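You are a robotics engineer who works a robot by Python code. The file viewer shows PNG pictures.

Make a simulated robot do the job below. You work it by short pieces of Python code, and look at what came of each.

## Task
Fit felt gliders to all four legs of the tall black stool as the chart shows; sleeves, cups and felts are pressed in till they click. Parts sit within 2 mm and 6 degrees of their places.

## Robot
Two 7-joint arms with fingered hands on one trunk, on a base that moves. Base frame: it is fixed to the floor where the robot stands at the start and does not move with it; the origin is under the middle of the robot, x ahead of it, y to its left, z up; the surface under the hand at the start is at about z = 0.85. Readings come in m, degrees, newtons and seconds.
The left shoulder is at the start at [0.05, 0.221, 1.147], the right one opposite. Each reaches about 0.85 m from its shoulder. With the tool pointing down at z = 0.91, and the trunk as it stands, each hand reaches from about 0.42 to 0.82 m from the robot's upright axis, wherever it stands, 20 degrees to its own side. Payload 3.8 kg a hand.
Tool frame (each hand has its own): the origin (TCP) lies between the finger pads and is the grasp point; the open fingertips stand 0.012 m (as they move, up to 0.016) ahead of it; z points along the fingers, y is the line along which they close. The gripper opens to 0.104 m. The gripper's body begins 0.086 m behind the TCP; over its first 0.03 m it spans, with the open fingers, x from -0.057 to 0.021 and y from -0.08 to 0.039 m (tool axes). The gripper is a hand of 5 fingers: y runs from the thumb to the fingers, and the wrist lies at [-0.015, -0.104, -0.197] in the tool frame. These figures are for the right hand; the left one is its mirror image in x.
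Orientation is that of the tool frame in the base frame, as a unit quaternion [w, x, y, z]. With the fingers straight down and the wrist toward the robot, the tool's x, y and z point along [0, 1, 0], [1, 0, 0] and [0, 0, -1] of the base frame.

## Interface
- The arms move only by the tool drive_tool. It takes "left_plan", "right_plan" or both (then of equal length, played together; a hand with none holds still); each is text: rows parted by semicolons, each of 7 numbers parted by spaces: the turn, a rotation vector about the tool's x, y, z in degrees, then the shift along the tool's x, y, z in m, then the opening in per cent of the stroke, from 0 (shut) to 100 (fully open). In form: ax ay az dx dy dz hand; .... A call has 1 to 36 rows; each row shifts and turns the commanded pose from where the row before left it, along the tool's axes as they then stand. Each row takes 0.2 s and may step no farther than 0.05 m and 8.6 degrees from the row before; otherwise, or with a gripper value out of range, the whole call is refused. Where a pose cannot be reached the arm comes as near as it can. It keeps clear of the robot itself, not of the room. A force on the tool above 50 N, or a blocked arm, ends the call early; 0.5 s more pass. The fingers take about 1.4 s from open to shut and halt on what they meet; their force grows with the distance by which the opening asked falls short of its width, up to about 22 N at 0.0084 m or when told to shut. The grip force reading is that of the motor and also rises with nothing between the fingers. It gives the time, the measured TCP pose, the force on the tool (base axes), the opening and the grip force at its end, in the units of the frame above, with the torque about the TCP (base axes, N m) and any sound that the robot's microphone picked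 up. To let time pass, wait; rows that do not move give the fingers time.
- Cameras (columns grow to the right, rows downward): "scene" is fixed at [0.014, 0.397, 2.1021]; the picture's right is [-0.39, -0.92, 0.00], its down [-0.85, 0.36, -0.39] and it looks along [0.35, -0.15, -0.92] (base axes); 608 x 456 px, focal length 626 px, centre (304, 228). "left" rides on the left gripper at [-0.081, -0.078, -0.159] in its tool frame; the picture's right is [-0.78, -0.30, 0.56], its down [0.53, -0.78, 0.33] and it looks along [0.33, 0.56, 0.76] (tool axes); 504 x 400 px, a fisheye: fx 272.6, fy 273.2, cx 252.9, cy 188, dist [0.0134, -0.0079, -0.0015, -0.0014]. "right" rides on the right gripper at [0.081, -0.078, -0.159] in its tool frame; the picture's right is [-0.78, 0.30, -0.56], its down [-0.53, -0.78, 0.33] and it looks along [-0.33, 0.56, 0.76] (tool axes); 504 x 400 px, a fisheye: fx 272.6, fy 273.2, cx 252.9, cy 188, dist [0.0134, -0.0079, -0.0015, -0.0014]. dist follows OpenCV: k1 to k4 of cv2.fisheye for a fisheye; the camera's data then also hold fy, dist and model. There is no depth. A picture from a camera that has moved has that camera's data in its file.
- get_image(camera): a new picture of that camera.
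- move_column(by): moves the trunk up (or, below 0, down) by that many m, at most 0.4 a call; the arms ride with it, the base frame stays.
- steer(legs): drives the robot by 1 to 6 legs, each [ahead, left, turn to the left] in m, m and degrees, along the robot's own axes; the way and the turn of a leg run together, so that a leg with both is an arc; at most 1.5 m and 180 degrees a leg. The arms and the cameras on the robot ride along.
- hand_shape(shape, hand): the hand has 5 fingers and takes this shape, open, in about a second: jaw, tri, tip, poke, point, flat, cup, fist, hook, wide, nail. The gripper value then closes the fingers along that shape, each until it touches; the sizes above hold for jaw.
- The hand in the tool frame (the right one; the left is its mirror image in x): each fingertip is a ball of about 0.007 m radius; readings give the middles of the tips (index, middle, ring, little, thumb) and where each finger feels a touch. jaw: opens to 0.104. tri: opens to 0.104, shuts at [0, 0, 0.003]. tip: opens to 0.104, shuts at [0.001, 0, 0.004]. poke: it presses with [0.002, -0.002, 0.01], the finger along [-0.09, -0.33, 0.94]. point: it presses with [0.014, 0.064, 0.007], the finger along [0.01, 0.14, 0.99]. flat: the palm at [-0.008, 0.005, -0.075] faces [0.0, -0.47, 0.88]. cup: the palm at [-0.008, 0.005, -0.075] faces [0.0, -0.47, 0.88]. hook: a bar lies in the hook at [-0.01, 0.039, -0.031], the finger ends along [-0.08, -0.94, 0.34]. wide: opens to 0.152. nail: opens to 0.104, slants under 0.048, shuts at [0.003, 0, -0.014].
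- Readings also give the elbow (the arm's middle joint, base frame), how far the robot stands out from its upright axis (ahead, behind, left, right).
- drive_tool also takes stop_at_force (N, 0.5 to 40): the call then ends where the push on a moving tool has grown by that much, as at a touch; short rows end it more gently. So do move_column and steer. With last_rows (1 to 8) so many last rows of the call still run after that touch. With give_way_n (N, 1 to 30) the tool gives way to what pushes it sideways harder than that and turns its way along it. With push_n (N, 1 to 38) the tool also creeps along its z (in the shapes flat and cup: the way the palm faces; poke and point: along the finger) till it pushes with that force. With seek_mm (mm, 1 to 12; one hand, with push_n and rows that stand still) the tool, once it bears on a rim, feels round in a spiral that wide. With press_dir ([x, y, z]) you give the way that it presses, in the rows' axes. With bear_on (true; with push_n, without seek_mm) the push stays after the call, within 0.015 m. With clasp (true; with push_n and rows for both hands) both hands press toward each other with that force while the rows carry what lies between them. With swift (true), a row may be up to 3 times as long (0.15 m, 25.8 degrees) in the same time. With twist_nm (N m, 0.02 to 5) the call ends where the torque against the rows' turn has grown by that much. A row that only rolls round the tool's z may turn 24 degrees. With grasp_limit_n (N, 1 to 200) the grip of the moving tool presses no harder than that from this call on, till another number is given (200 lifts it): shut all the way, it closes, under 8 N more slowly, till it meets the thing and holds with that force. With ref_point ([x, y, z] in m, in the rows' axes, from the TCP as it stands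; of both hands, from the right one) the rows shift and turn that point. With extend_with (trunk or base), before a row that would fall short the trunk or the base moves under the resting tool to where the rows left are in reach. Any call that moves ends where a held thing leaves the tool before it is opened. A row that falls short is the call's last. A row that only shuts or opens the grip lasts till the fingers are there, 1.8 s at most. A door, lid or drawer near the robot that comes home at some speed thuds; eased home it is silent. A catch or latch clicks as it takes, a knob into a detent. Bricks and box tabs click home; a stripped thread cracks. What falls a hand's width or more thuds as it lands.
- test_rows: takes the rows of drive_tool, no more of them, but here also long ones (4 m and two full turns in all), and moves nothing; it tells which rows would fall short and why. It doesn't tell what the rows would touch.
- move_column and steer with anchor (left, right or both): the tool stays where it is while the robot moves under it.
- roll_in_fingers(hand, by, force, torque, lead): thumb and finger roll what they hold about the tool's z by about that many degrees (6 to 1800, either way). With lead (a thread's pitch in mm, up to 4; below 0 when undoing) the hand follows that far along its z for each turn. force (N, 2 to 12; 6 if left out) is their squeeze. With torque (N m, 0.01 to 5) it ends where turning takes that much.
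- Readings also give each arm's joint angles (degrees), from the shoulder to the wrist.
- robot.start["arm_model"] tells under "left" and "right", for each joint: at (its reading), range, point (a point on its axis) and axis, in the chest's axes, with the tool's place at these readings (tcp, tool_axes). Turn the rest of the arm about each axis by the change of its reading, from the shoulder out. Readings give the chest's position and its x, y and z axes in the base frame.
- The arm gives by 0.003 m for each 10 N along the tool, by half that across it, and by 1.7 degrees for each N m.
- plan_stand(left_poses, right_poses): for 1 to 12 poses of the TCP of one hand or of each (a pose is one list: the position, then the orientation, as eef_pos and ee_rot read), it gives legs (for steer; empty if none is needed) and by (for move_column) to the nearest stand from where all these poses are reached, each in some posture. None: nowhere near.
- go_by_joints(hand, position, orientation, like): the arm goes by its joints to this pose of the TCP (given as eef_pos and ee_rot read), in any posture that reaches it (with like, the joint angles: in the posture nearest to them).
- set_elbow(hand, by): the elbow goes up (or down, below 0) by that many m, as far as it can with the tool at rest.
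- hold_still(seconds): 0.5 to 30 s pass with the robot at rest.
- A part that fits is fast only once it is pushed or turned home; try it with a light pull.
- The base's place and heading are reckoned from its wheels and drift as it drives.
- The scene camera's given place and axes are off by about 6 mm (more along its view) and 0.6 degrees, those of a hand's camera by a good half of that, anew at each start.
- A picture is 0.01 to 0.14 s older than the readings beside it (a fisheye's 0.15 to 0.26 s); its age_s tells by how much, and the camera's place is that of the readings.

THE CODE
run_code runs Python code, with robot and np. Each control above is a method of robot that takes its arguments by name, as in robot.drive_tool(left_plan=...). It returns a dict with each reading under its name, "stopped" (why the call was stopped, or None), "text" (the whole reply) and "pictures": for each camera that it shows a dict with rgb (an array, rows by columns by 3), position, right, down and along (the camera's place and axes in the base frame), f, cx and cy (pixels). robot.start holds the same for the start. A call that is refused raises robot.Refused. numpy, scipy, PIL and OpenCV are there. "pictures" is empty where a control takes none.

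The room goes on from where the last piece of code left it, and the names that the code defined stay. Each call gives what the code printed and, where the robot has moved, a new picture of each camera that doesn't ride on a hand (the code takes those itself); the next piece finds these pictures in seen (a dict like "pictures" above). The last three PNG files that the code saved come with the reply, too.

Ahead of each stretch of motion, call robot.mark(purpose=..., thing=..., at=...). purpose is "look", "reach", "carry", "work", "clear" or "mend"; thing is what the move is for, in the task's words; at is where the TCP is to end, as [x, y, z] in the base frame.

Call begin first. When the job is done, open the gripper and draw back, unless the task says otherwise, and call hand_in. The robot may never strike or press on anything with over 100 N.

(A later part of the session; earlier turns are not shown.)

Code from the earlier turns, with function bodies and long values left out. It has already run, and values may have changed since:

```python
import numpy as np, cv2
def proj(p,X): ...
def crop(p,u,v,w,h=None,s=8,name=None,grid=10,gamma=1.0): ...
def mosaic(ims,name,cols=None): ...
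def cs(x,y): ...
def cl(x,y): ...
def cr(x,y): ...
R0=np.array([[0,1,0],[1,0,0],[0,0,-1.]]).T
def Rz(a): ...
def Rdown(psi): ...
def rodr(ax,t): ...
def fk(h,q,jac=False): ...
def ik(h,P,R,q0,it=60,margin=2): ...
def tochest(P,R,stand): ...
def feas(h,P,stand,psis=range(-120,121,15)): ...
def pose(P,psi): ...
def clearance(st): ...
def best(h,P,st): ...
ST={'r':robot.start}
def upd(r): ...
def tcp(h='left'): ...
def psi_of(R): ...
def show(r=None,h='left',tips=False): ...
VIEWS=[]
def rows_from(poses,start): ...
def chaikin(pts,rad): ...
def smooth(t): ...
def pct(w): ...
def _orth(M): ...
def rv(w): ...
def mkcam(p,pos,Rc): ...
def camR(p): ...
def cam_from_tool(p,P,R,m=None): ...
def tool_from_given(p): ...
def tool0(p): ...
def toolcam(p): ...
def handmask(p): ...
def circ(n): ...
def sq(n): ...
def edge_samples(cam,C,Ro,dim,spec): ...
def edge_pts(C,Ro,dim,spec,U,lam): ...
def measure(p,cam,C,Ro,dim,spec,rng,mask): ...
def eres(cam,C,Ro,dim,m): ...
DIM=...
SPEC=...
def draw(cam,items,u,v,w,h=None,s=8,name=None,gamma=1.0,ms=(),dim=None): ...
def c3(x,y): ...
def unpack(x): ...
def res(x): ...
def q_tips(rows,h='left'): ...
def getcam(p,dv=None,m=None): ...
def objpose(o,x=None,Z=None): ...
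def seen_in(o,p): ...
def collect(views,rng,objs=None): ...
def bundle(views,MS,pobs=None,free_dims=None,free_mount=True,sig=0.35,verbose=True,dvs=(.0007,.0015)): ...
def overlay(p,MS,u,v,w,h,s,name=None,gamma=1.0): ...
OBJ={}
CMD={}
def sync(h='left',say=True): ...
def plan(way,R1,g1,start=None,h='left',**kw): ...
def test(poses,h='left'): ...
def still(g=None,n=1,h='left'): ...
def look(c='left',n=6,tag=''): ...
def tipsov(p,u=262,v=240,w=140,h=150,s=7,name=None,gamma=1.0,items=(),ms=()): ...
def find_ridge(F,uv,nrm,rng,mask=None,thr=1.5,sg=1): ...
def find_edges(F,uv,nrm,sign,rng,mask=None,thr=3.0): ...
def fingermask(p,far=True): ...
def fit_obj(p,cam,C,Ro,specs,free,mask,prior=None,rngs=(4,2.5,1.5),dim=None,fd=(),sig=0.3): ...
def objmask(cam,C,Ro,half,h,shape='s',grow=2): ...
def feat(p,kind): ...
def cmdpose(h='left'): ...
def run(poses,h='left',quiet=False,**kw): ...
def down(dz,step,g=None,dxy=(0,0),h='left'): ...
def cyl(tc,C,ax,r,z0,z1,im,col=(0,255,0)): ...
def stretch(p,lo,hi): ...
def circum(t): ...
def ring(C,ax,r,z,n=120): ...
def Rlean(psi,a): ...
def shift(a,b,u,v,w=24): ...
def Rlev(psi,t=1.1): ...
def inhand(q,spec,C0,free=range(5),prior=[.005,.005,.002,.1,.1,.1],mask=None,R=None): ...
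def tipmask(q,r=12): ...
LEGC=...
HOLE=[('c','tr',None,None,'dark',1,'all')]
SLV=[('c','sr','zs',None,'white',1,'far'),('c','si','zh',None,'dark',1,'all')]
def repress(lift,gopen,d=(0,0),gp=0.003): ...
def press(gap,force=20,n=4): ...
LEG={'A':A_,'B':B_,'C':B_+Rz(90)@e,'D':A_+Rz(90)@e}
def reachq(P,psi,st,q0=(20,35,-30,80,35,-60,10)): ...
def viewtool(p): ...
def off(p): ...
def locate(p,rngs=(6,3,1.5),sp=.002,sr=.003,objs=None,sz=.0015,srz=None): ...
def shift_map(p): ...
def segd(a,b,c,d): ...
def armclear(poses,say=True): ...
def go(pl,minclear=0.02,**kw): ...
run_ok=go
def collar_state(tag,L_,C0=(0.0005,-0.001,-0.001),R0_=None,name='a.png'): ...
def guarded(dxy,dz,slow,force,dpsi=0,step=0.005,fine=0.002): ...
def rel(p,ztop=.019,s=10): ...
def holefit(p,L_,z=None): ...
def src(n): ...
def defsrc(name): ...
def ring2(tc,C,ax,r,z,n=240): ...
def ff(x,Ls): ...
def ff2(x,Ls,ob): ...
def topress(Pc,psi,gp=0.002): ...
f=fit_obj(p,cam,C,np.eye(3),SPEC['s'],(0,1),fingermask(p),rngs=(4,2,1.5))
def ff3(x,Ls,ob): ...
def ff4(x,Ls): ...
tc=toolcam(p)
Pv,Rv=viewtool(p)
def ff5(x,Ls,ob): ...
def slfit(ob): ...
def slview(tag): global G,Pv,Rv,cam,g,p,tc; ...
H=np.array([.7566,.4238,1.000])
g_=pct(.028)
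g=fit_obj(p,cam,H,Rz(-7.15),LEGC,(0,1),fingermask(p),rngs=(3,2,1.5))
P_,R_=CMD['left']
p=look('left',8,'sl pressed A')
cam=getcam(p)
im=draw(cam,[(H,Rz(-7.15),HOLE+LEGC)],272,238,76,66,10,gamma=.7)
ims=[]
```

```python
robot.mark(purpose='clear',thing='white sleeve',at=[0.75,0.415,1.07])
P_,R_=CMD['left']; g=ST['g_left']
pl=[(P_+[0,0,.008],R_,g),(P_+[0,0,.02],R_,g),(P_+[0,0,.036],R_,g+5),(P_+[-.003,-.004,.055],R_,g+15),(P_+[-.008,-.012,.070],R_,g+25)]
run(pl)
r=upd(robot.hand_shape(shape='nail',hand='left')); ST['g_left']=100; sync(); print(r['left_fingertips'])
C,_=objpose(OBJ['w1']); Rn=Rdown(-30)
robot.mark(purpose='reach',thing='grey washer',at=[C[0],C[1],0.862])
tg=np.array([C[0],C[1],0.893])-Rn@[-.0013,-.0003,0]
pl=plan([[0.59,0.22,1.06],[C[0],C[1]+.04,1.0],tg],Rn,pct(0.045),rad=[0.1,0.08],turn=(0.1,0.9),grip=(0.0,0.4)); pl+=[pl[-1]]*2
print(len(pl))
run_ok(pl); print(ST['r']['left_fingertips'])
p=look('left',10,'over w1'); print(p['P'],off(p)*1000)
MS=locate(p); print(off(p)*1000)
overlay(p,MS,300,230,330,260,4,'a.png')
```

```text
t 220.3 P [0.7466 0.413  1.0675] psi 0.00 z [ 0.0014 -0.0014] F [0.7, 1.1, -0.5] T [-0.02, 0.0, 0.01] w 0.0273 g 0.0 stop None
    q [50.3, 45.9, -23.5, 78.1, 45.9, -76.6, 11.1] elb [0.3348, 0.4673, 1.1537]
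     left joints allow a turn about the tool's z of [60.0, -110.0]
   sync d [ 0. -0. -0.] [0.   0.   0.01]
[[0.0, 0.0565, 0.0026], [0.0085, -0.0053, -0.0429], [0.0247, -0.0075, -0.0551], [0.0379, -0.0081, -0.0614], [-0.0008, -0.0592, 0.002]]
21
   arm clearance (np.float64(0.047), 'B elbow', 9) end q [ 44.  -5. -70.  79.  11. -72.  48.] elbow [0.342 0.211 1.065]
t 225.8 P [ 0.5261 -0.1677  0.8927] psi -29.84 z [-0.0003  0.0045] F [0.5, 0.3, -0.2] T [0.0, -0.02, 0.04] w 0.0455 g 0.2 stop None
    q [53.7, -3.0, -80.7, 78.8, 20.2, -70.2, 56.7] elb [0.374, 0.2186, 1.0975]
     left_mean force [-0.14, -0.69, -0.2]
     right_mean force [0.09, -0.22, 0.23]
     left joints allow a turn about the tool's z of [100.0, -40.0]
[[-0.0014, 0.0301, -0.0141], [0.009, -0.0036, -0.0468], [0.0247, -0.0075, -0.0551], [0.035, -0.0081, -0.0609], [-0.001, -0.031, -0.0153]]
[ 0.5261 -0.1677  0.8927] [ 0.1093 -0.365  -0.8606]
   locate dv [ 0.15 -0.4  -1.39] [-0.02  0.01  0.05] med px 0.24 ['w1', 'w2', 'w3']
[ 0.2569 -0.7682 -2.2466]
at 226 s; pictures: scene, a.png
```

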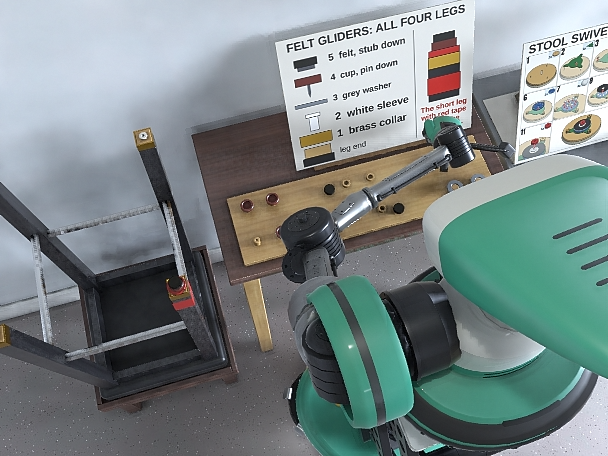

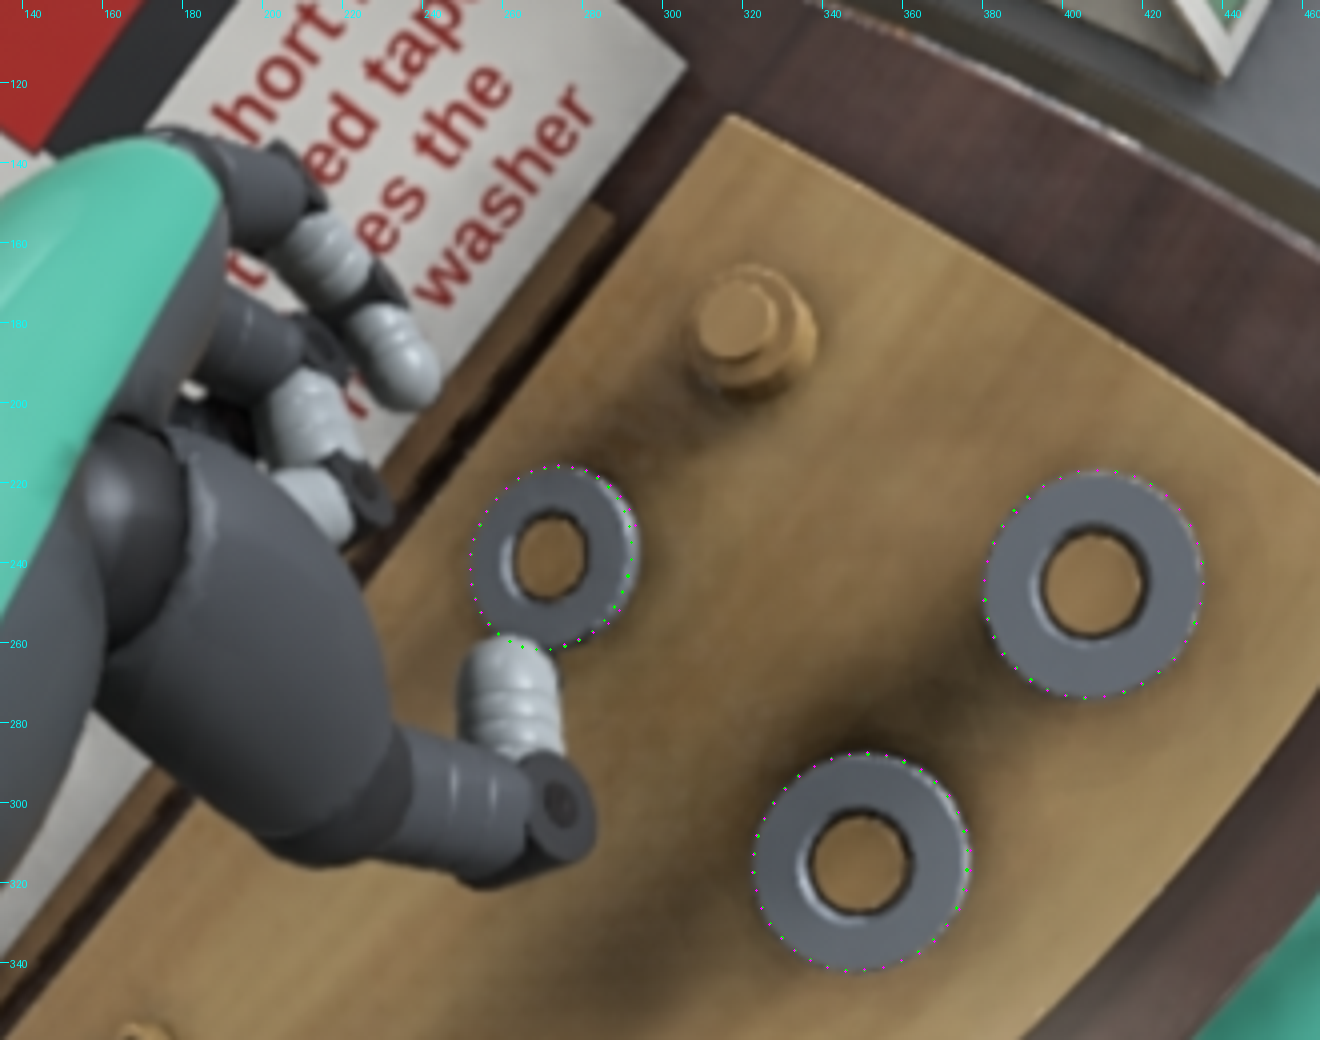

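```python
Rn=CMD['left'][1]; print(SPEC['w'])
tv=np.array([C[0],C[1],0.8745-.0147]); tv[:2]-=(Rn@[-.0013,-.0004,0])[:2]
tgt=tv-off(p)*[.7,.7,1.2]; print(tv,tgt)
pl=plan([tgt],Rn,pct(0.045),v=0.009); pl+=[pl[-1]]*2
run(pl)
def wview(tag,k):
    global p,cam,tc,Pv,Rv,f,MS
    p=look('left',12,tag); MS=locate(p); Pv,Rv=viewtool(p); cam=getcam(p); tc=toolcam(p); Cw=objpose(OBJ[k])[0]
    print(p['P'],off(p)*1000,Pv,'washer top in tool',(Rv.T@(Cw-Pv)*1000).round(2),p['tips'][[0,4]].tolist())
    return Cw
wview('at w1','w1')
a=overlay(p,MS,300,240,230,200,5); 
b=tipsov(p,250,236,90,110,9,gamma=.8); mosaic([a,b],'a.png')
```

```text
[('c', 'wr', None, 'wh', 'blue', 1)]
[ 0.5259 -0.1672  0.8598] [ 0.5257 -0.1666  0.8625]
t 227.4 P [ 0.5257 -0.1669  0.8628] psi -29.84 z [-0.0003  0.0045] F [0.5, -0.4, 0.1] T [0.01, -0.04, 0.01] w 0.0455 g 0.0 stop None
    q [57.3, -3.0, -88.5, 75.1, 23.3, -64.5, 62.5] elb [0.3817, 0.2175, 1.1075]
     left_mean force [0.08, 0.15, 0.13]
     right_mean force [-0.7, -0.33, 0.18]
     left joints allow a turn about the tool's z of [90.0, -40.0]
   locate dv [ 1.16 -0.35 -1.17] [-0.02  0.02  0.09] med px 0.25 ['w1', 'w2', 'w3']
[ 0.5257 -0.1669  0.8628] [ 0.8165 -0.1794 -2.1361] [ 0.5265 -0.1668  0.8604] washer top in tool [ -1.88  -0.83 -15.61] [[-0.0014, 0.0301, -0.0141], [-0.001, -0.031, -0.0153]]
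at 227 s; pictures: scene
```

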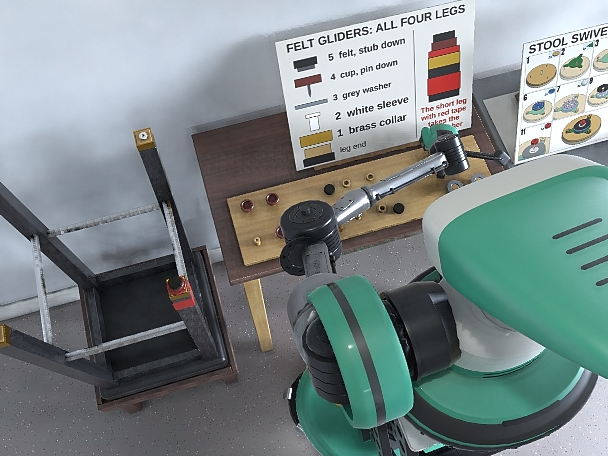

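View /workdir/runs/start0/a.png

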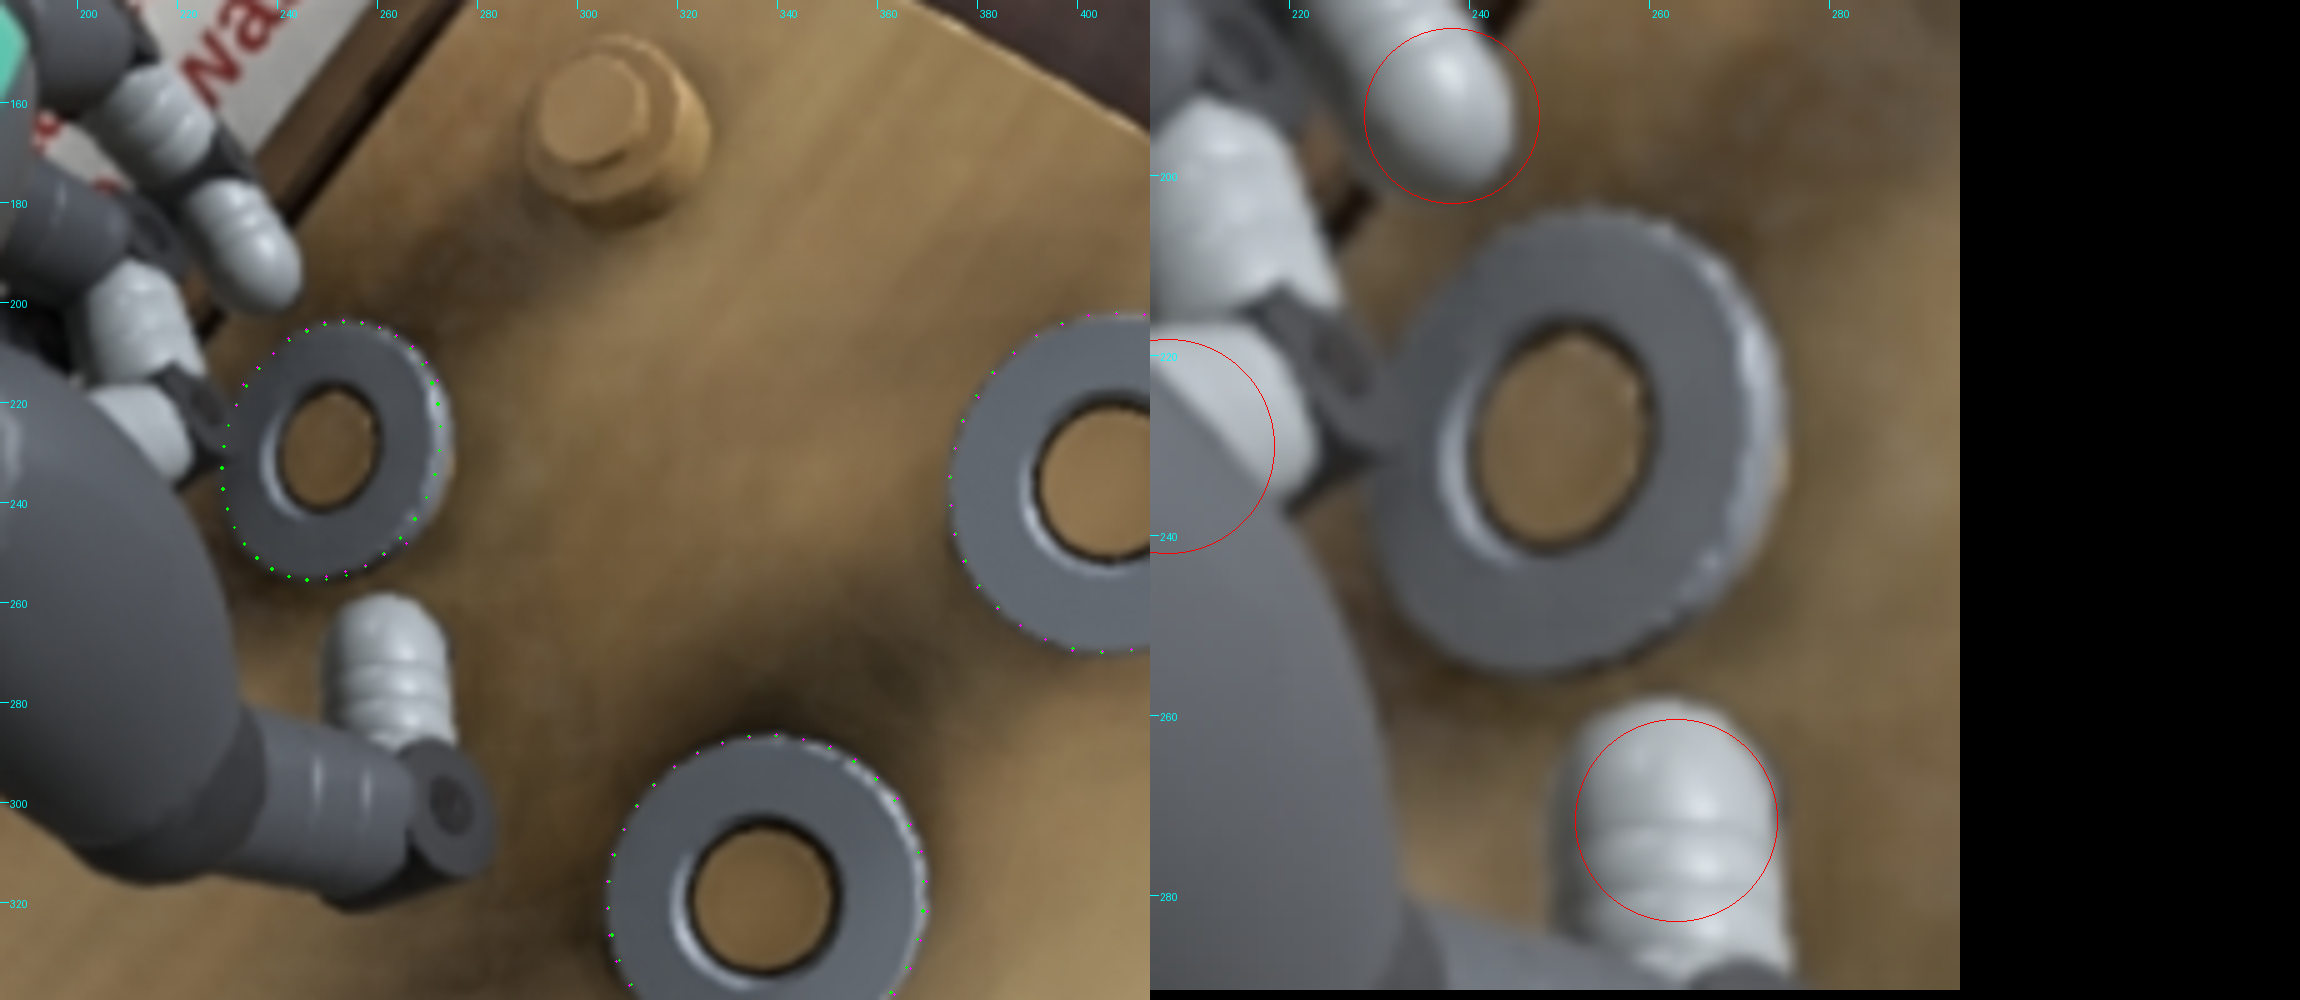

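```python
P_,R_=CMD['left']; P2=P_+[0,0,-.0011]+R_@[-.0005,0,0]
run([(P2,R_,pct(.041)),(P2,R_,0)],grasp_limit_n=6)
run(still(0,n=2))
print(ST['r']['left_fingertips'])
wview('grip w1','w1')
b=tipsov(p,250,236,90,110,9,'a.png',gamma=.8)
```

```text
t 229.1 P [ 0.5256 -0.1669  0.8625] psi -29.84 z [-0.0003  0.0045] F [-0.1, -0.3, 0.4] T [0.0, 0.0, 0.0] w 0.0269 g 5.8 stop None
    q [57.2, -3.1, -88.6, 74.9, 23.2, -64.4, 62.5] elb [0.3825, 0.2176, 1.1062]
     left_touch [[-0.0017, 0.0152, -0.0141], None, None, None, [-0.0017, -0.017, -0.0147]]
     left joints allow a turn about the tool's z of [90.0, -40.0]
t 229.8 P [ 0.5256 -0.1669  0.8624] psi -29.84 z [-0.0003  0.0045] F [0.7, 0.1, 0.1] T [0.01, 0.01, -0.02] w 0.0267 g 5.8 stop None
    q [57.2, -3.1, -88.6, 74.9, 23.2, -64.4, 62.5] elb [0.3825, 0.2176, 1.1062]
     left_mean force [0.28, 0.06, -0.08]
     left_touch [[-0.002, 0.0153, -0.0144], None, None, None, [-0.0027, -0.0173, -0.0148]]
     right_mean force [-0.3, 0.13, 0.13]
     left joints allow a turn about the tool's z of [90.0, -40.0]
[[-0.0013, 0.0202, -0.0139], [0.0094, -0.0027, -0.0576], [0.025, -0.0063, -0.0644], [0.036, -0.007, -0.0689], [-0.0016, -0.0219, -0.015]]
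   locate dv [ 1.17  0.06 -1.8 ] [-0.01 -0.02  0.01] med px 0.22 ['w2', 'w3']
[ 0.5256 -0.1669  0.8624] [ 1.1917 -0.0023 -1.918 ] [ 0.5266 -0.1671  0.8595] washer top in tool [ -1.72  -1.06 -16.49] [[-0.0013, 0.0202, -0.0139], [-0.0016, -0.0219, -0.015]]
at 230 s; pictures: scene, a.png
```

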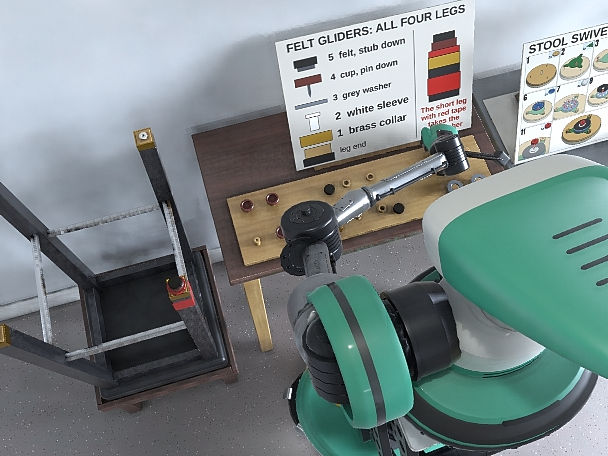

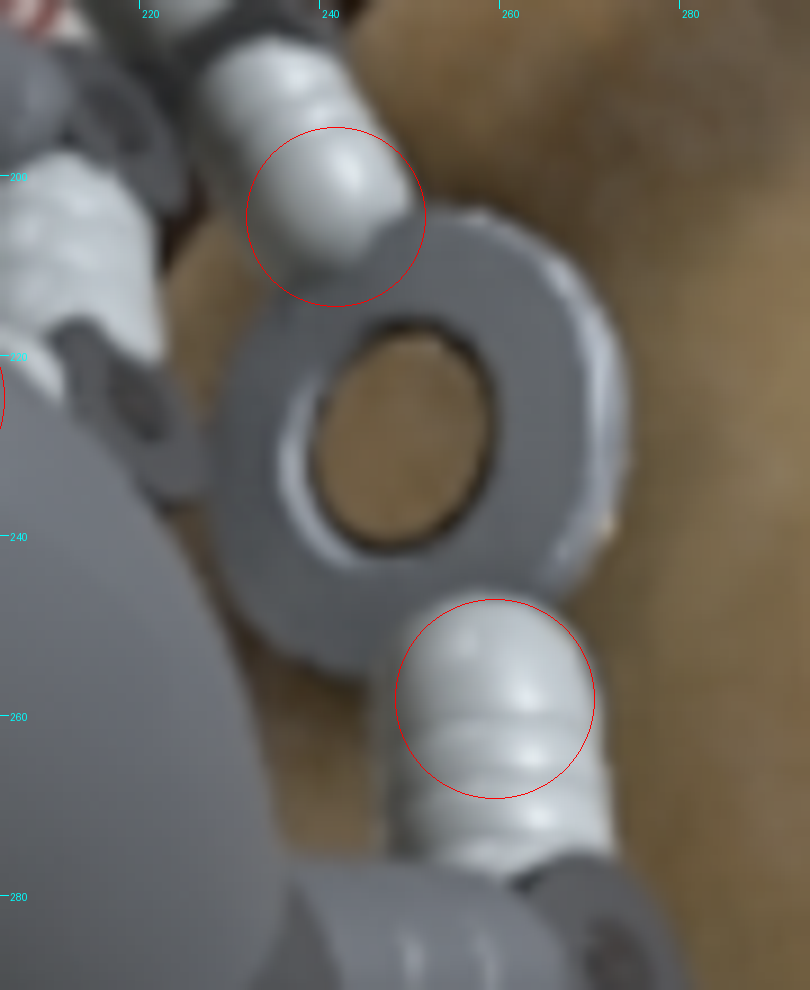

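```python
OBJ['w1']['to']=len(VIEWS)-2
L_=LEG['A']
robot.mark(purpose='carry',thing='grey washer',at=[L_[0],L_[1],0.988])
DIM['gh']=.004; GW=[('c','wr',None,None,'blue',1,'far'),('c','wr','gh',None,'blue',1,'near')]
f0=inhand(p,GW,[-.0017,-.001,-.0165]); print(f0['C']*1000,np.degrees(f0['x'][3:5]),f0['med'],f0['n'])
run(down(-0.014,0.005)+down(-0.014,0.02))
p=look('left',10,'w1 lifted'); tc=toolcam(p); print(p['tips'][[0,4]])
f=inhand(p,GW,f0['C']); print(f['C']*1000,np.degrees(f['x'][3:5]),f['med'],f['n'])
tipsov(p,250,236,90,110,9,'a.png',gamma=.8,items=[(f['C'],f['R'],GW)])
```

```text
[ -1.6899  -1.0997 -17.3556] [ 0.2566 -0.7926] 0.0811851701866683 22
t 230.7 P [ 0.5271 -0.1674  0.8747] psi -29.84 z [-0.0003  0.0045] F [-0.6, 1.3, 0.9] T [0.02, 0.0, 0.0] w 0.0267 g 6.1 stop None
    q [58.0, -2.8, -87.6, 76.6, 24.0, -66.1, 62.0] elb [0.3862, 0.2165, 1.1139]
     left_touch [[-0.0019, 0.0161, -0.0141], None, None, None, [-0.002, -0.0169, -0.0162]]
     left joints allow a turn about the tool's z of [90.0, -40.0]
[[-0.0013  0.0202 -0.0139]
 [-0.0016 -0.0219 -0.015 ]]
[ -1.6059  -0.4977 -17.6946] [-2.1099 -0.5513] 0.12315722396110762 21
at 231 s; pictures: scene, a.png
```

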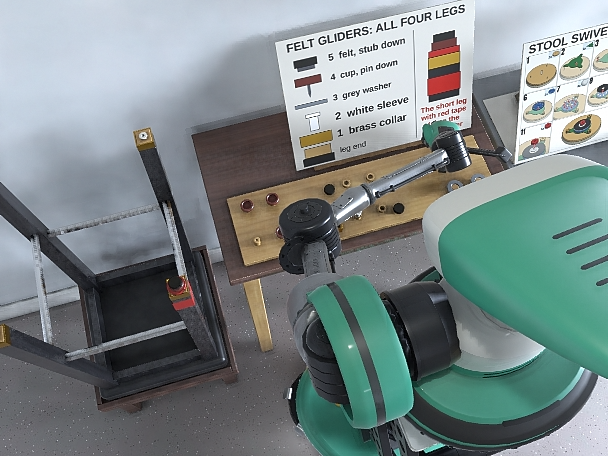

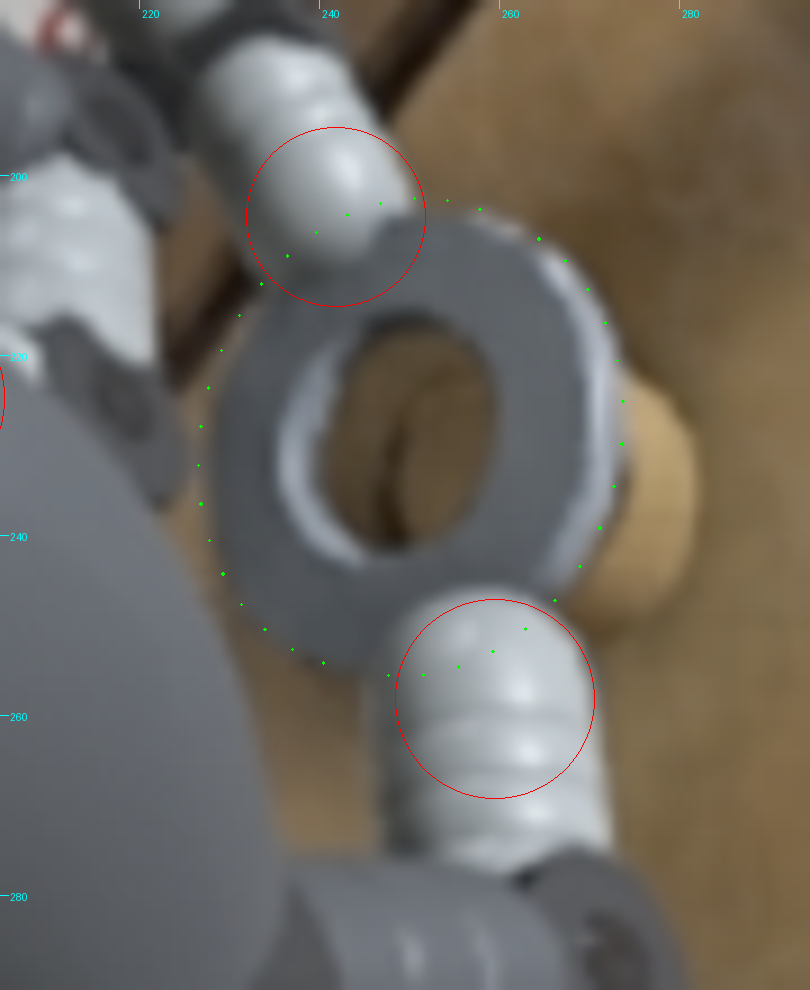

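```python
GW=[('c','wr',None,'gh','blue',1)]
WT=np.array([-.0017,-.001,-.0165])
P_=CMD['left'][0]; Rn=Rdown(-7.1)
tg=np.array([L_[0],L_[1],0])-Rn@WT; tg[2]=1.000; tg[:2]+=[.0005,0]
pl=plan([[P_[0],P_[1],0.98],[0.59,0.22,1.06],[tg[0],tg[1],1.055],tg],Rn,0,rad=[0.07,0.1,0.035],turn=(0.1,0.8)); pl+=[pl[-1]]*2
print(len(pl)); run_ok(pl)
def wleg(tag,L_):
    global p,cam,tc,Pv,Rv,f,g
    p=look('left',16,tag); cam=getcam(p); tc=toolcam(p); Pv,Rv=viewtool(p); print(off(p)*1000,p['tips'][[0,4]].tolist())
    f=inhand(p,GW,WT,prior=[.003,.003,.001,.05,.05,.1]); Cw=Pv+Rv@f['C']; print('washer',f['C']*1000,np.degrees(f['x'][3:5]),'med %.2f'%f['med'],f['n'],Cw)
    mk=tipmask(p)|objmask(tc,f['C'],f['R'],.0178,.004,'c',1); g=fit_obj(p,cam,L_,Rz(ST.get('yaw',-7.15)),LEGC,(0,1),mk,rngs=(3,2,1.5)); print('leg',g['C'],'med %.2f'%g['med'],g['n'],'need',(g['C']-Cw)*1000)
    im=draw(cam,[(g['C'],Rz(ST.get('yaw',-7.15)),LEGC+SLV),(Cw,Rv@f['R'],GW)],262,234,96,90,11,gamma=.8); im.save('a.png')
wleg('w over A',L_)
```

```text
23
   arm clearance (np.float64(0.085), 'B elbow', 7) end q [ 64.  56. -59.  69.  70. -54.   6.] elbow [0.33  0.495 1.201]
t 235.5 P [0.7582 0.4248 0.9976] psi -7.13 z [0.0043 0.0011] F [0.2, -0.5, -0.2] T [-0.03, 0.01, 0.02] w 0.0266 g 5.8 stop None
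    q [63.2, 56.1, -58.0, 69.1, 68.6, -54.2, 6.5] elb [0.3314, 0.4913, 1.1972]
     left_mean force [0.61, 0.45, -0.55]
     left_touch [[-0.0024, 0.0163, -0.0144], None, None, None, [-0.0022, -0.0169, -0.0145]]
     right_mean force [-0.01, 0.05, 0.13]
     left joints allow a turn about the tool's z of [40.0, -100.0]
[ 0.537  -0.481  -2.1313] [[-0.0013, 0.0202, -0.0139], [-0.0016, -0.0219, -0.015]]
washer [ -1.2623  -0.2498 -16.587 ] [-0.3018 -0.405 ] med 0.05 10 [0.7584 0.4236 1.0145]
leg [0.7561 0.4232 1.    ] med 0.17 26 need [ -2.2388  -0.41   -14.4509]
at 235 s; pictures: scene, a.png
```

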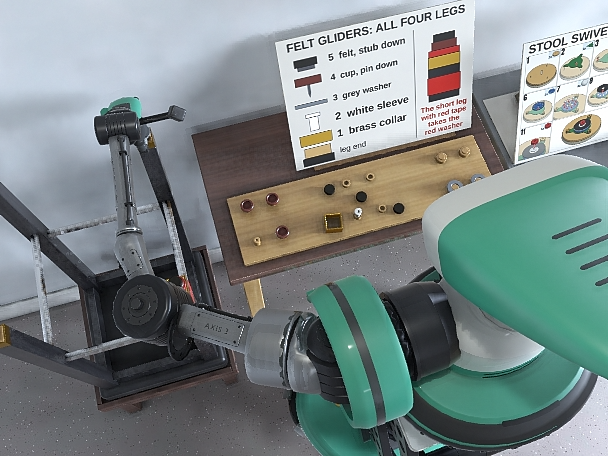

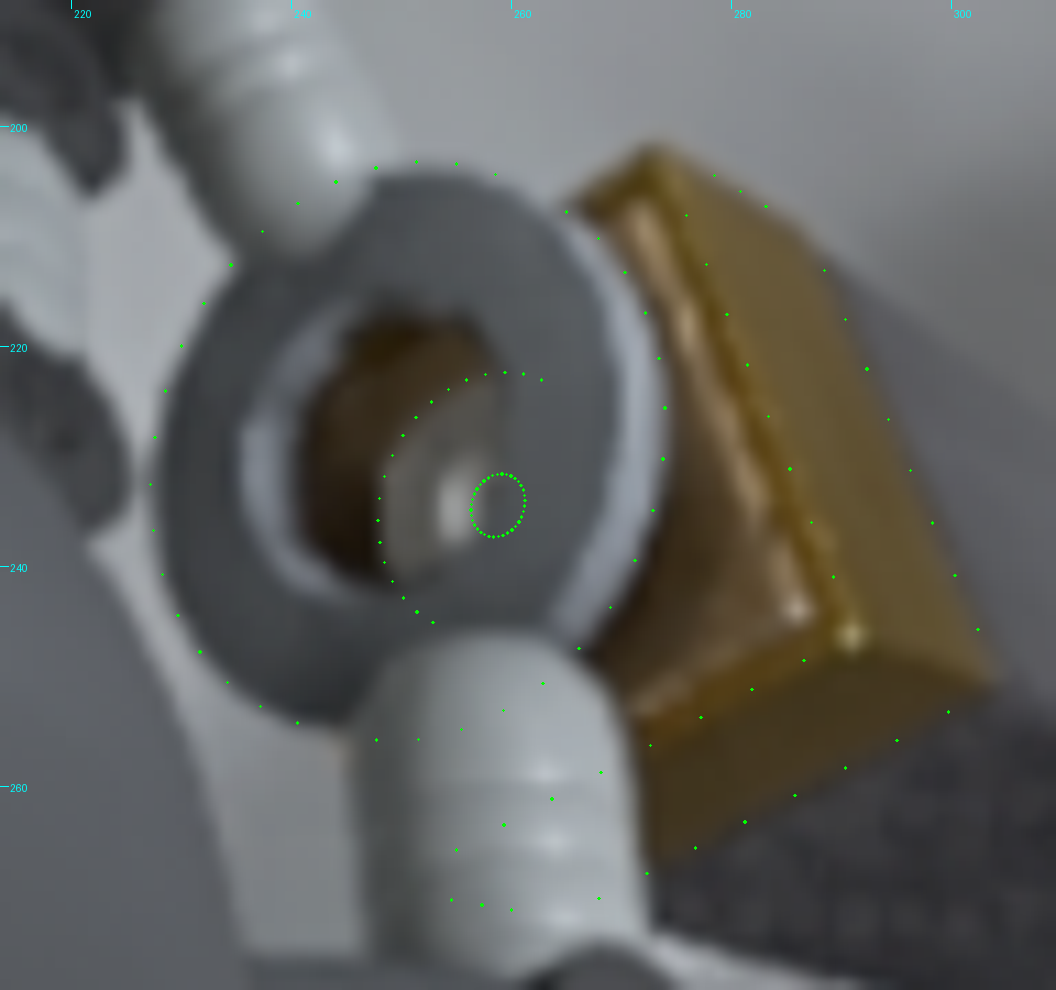

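```python
robot.mark(purpose='work',thing='grey washer',at=[0.757,0.4248,0.988])
z0=viewtool(p)[0][2]
P_,R_=CMD['left']; d=np.array([-.0014,.0001,0])
pl=[(P_+d+[0,0,-z],R_,0) for z in (.001,.003,.005,.007,.009,.011,.0125)]
run(pl,stop_at_force=4)
wleg('w on A',L_); print('sank',z0-Pv[2],'WT world',Pv+Rv@WT)
```

```text
t 237.5 P [0.757  0.4252 0.9919] psi -7.13 z [0.0043 0.0011] F [0.4, -1.1, 1.1] T [-0.04, -0.03, -0.01] w 0.0268 g 6.3 stop stopped in row 7 (left hand): the force on the tool changed by as much as was asked; the commanded pose now lies on the row's line, as far along as the tool got
    q [62.2, 56.4, -57.9, 69.5, 68.5, -53.4, 6.7] elb [0.3272, 0.4947, 1.1944]
     left_touch [[-0.0032, 0.0161, -0.0122], None, None, None, [-0.0021, -0.0174, -0.0149]]
     left joints allow a turn about the tool's z of [50.0, -100.0]
     stopped in row 7 (left hand) the force on the tool changed by as much as was asked; the commanded pose now lies on the row's line, as far along as the tool got
   sync d [-0.12 -0.09  4.62] [0.   0.   0.05]
   cmd [0.7568 0.4254 0.9921]
[-0.0862 -0.1923 -0.1704] [[-0.0013, 0.0202, -0.0139], [-0.0016, -0.0219, -0.015]]
washer [ -1.3941  -0.1333 -16.6532] [0.422  0.0278] med 0.15 12 [0.7563 0.4238 1.0086]
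leg [0.7567 0.4237 1.    ] med 0.13 26 need [ 0.3693 -0.1179 -8.604 ]
sank 0.0059141524307329 WT world [0.7554 0.4236 1.0084]
at 237 s; pictures: scene, a.png
```

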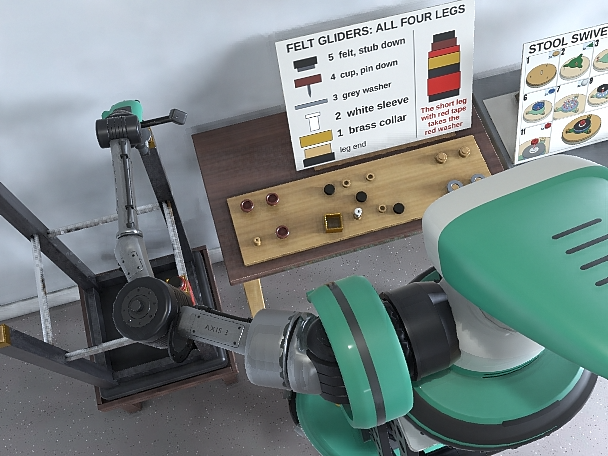

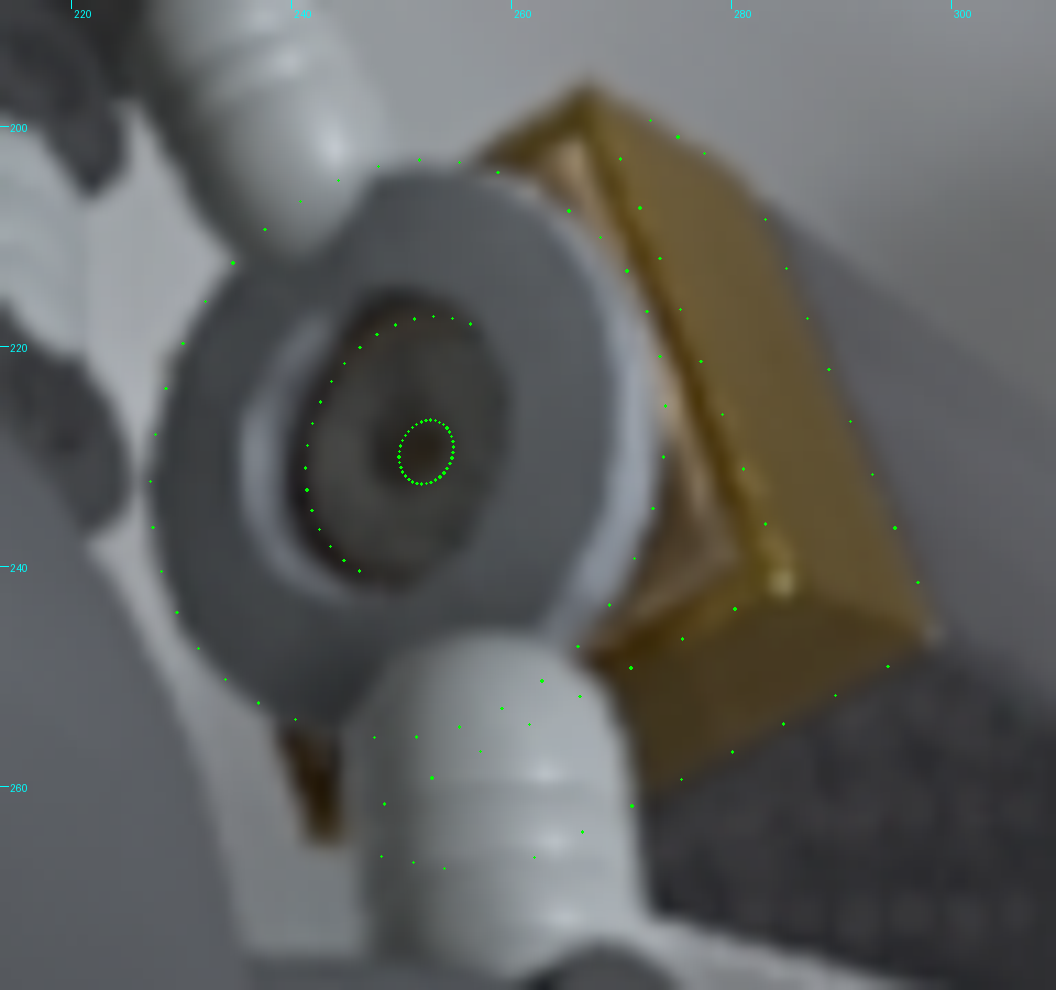

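```python
robot.mark(purpose='clear',thing='grey washer',at=[0.757,0.425,1.03])
P_,R_=CMD['left']; go_=pct(0.044)
pl=[(P_+[.0003,0,0],R_,go_)]*2+[(P_+[.0003,0,.001],R_,go_)]; pl+=plan([P_+[0,0,.036]],R_,go_,start=pl[-1][:2],g0=go_,v=0.02); pl+=[pl[-1]]*2
run(pl,grasp_limit_n=200)
p=look('left',12,'w done A'); cam=getcam(p); print(off(p)*1000)
g=fit_obj(p,cam,L_,Rz(-7.15),LEGC[1:],(0,1),tipmask(p),rngs=(3,2,1.5)); print('leg',g['C'],g['med'],g['n'])
draw(cam,[(g['C'],Rz(-7.15),LEGC+SLV),(g['C']+[0,0,.004],np.eye(3),GW)],280,238,80,80,12,'a.png',gamma=.8)
```

```text
t 239.9 P [0.7566 0.4248 1.0286] psi -7.13 z [0.0043 0.0011] F [-0.1, -0.1, 0.2] T [0.01, 0.02, 0.03] w 0.0446 g 0.0 stop None
    q [65.0, 57.3, -56.5, 71.3, 68.7, -58.0, 7.0] elb [0.3282, 0.4958, 1.2065]
     left_mean force [-0.26, -0.08, -0.04]
     right_mean force [0.03, 0.11, -0.14]
     left joints allow a turn about the tool's z of [50.0, -110.0]
[-0.2658 -0.6068  0.1842]
leg [0.757  0.4232 1.    ] 0.08745726015397338 20
at 240 s; pictures: scene, a.png
```

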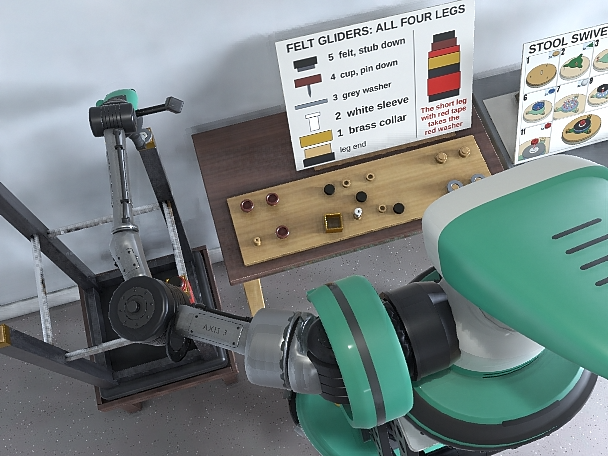

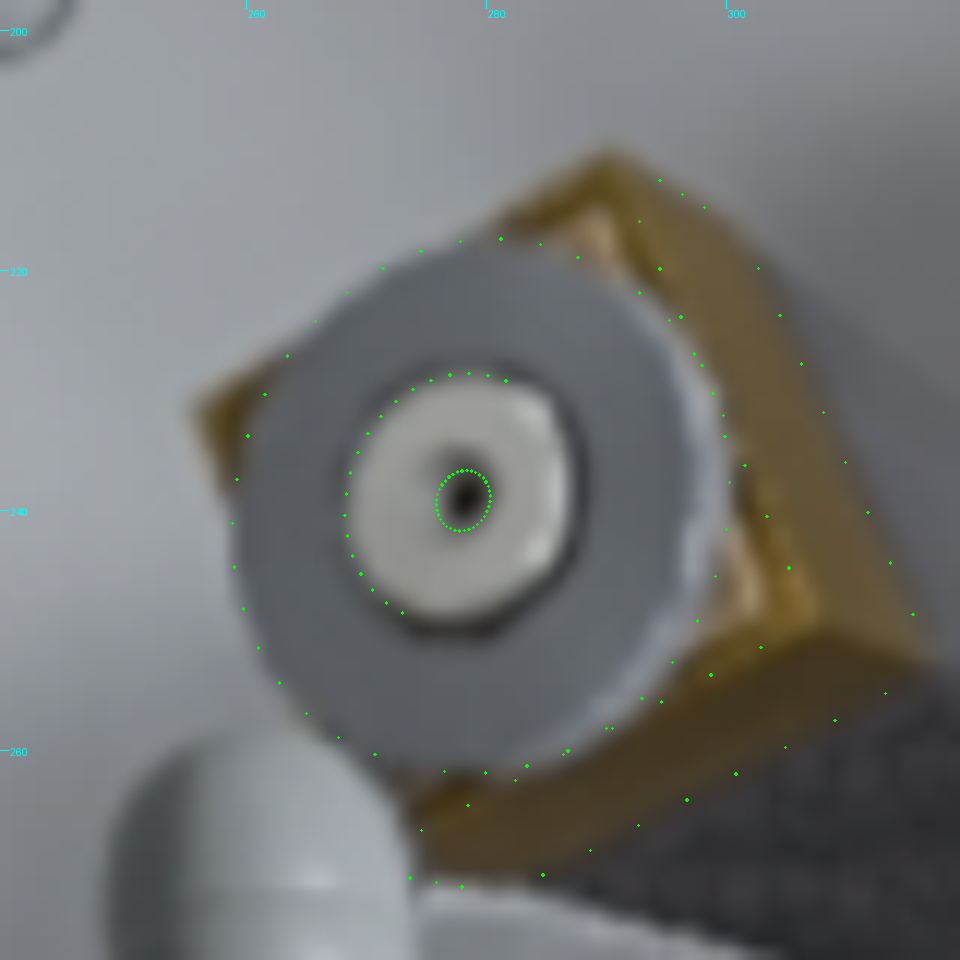

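```python
LEG['A']=np.array([.7567,.4235,1.000])
OBJ['w3'].pop('skip',None)
C,_=objpose(OBJ['w3']); Rn=Rdown(-38); P_=CMD['left'][0]
robot.mark(purpose='reach',thing='grey washer',at=[C[0],C[1],0.861])
tg=np.array([C[0],C[1],0.892])-Rn@[-.0013,-.0006,0]
pl=plan([[P_[0]-.01,P_[1]-.015,1.055],[0.59,0.22,1.055],[C[0]+.02,C[1]+.05,0.99],tg],Rn,pct(0.045),rad=[0.02,0.1,0.08],turn=(0.1,0.9),grip=(0.0,0.4)); pl=[(a,b,pct(.044)) for a,b,c in pl]; pl+=[pl[-1]]*2
print(len(pl))
run_ok(pl)
wview('over w3','w3')
overlay(p,MS,290,240,300,240,4,'a.png')
```

```text
23
   arm clearance (np.float64(0.078), 'B elbow', 12) end q [ 56.  -8. -90.  83.  22. -71.  62.] elbow [0.371 0.192 1.105]
t 244.6 P [ 0.4409 -0.2131  0.8933] psi -37.90 z [-0.0009  0.0018] F [-0.1, 0.7, -0.1] T [0.0, -0.02, 0.04] w 0.0446 g 0.1 stop None
    q [57.6, -8.2, -91.6, 82.7, 23.2, -70.6, 63.7] elb [0.375, 0.1896, 1.1127]
     left_mean force [0.17, -0.26, -0.63]
     right_mean force [0.17, 0.33, -0.18]
     left joints allow a turn about the tool's z of [100.0, -30.0]
   locate dv [-0.59 -0.93 -0.67] [-0.01  0.01  0.  ] med px 0.18 ['w3']
[ 0.4409 -0.2131  0.8933] [ 0.7448 -0.2123  0.0557] [ 0.4403 -0.2135  0.8921] washer top in tool [-1.59 -1.3  16.09] [[-0.0007, 0.0293, -0.0141], [-0.0008, -0.0304, -0.0152]]
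at 245 s; pictures: scene, a.png
```

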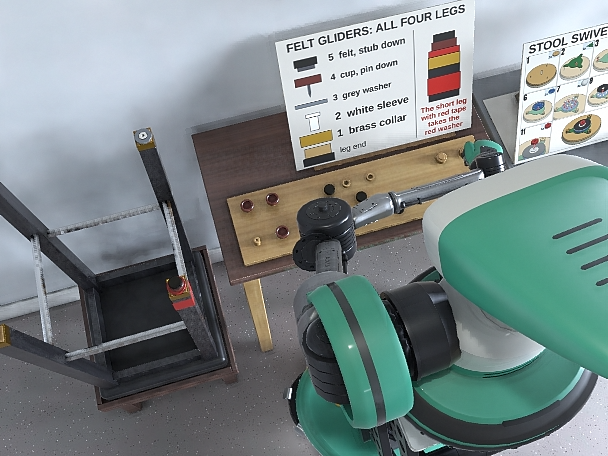

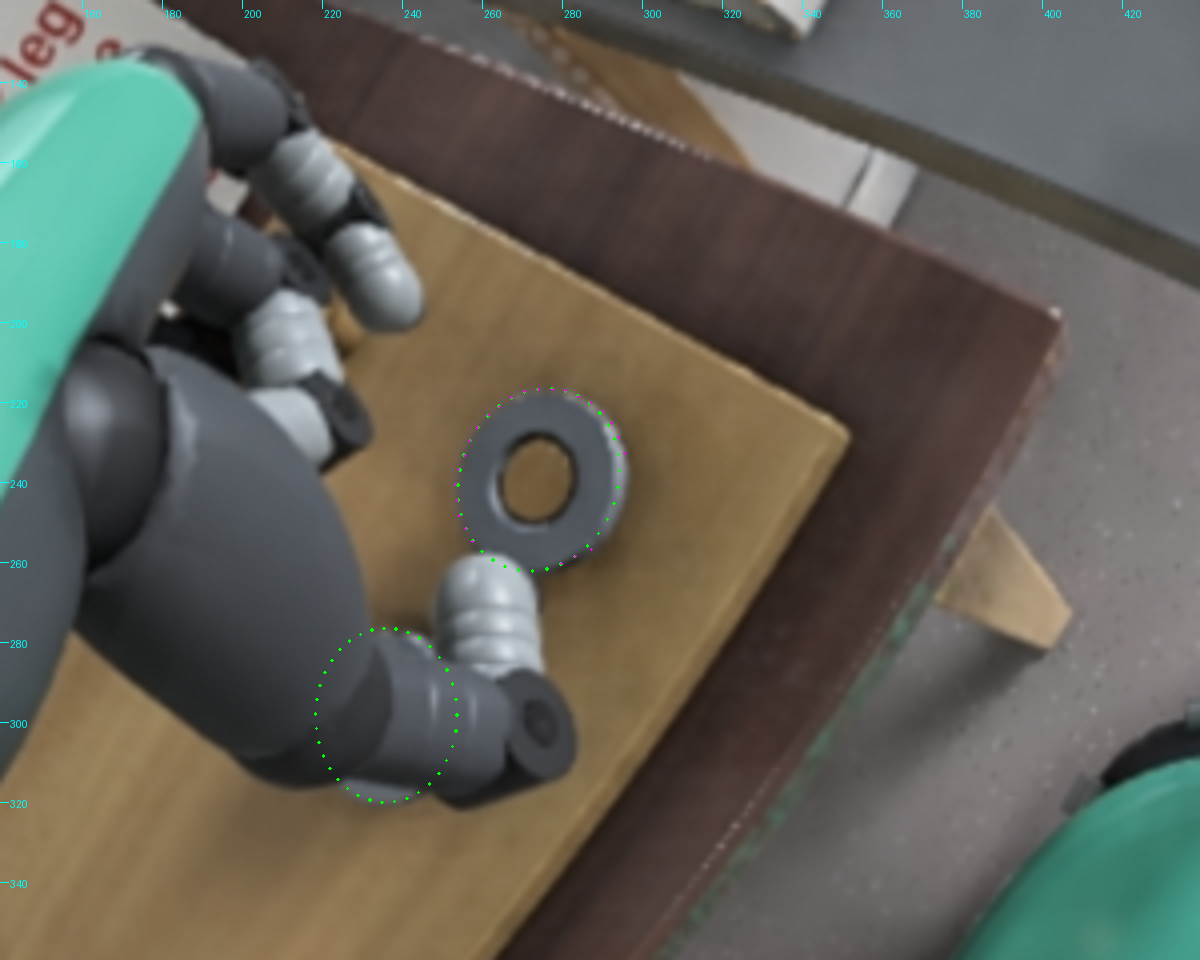

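```python
P_,R_=CMD['left']; tgt=P_+R_@[-.0005,-.0008,0]; tgt[2]=0.8618
pl=plan([tgt],R_,pct(0.044),v=0.009); pl+=[pl[-1]]*2
run(pl)
wview('at w3','w3')
WF=[('c','wr',None,None,'blue',1,'far'),('c','wi2',None,None,'warm',-1,'all')]
def wsize(q):
    f=fit_obj(q,toolcam(q),np.array([-.0017,-.001,-.016]),R0.T,GW,(0,1,2),tipmask(q),rngs=(3,2,1.5)); return (f['C']*1000).round(2),round(f['med'],2),f['n']
for t in ('at w1','grip w1','at w3'):
    q=[v for v in VIEWS if v['tag']==t][-1]; print(t,wsize(q))
q=[v for v in VIEWS if v['tag']=='at w1'][-1]
mosaic([crop(q,251,229,64,64,s=14,grid=5),crop(p,251,229,64,64,s=14,grid=5)],'a.png',2)
```

```text
t 246.3 P [ 0.4395 -0.2137  0.8626] psi -37.90 z [0. 0.] F [-0.2, 0.1, 0.3] T [0.0, -0.01, 0.01] w 0.0446 g 0.1 stop None
    q [52.6, -8.6, -91.1, 79.0, 18.6, -67.8, 62.1] elb [0.3595, 0.1906, 1.0892]
     left_mean force [0.46, -0.54, 0.08]
     right_mean force [0.06, 0.03, 0.16]
     left joints allow a turn about the tool's z of [90.0, -20.0]
   locate dv [-0.19 -0.18 -0.46] [0.   0.01 0.  ] med px 0.30 ['w3']
[ 0.4395 -0.2137  0.8626] [ 0.1709 -0.2916 -0.7031] [ 0.4388 -0.2135  0.8611] washer top in tool [ -0.7   -0.11 -14.87] [[-0.0007, 0.0293, -0.0141], [-0.0008, -0.0304, -0.0152]]
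at w1 (array([ -1.38,  -0.3 , -15.45]), 0.17, 31)
grip w1 (array([ -1.48,  -0.89, -16.89]), 0.13, 22)
at w3 (array([ -0.18,  -0.45, -15.85]), 0.17, 30)
at 246 s; pictures: scene, a.png
```

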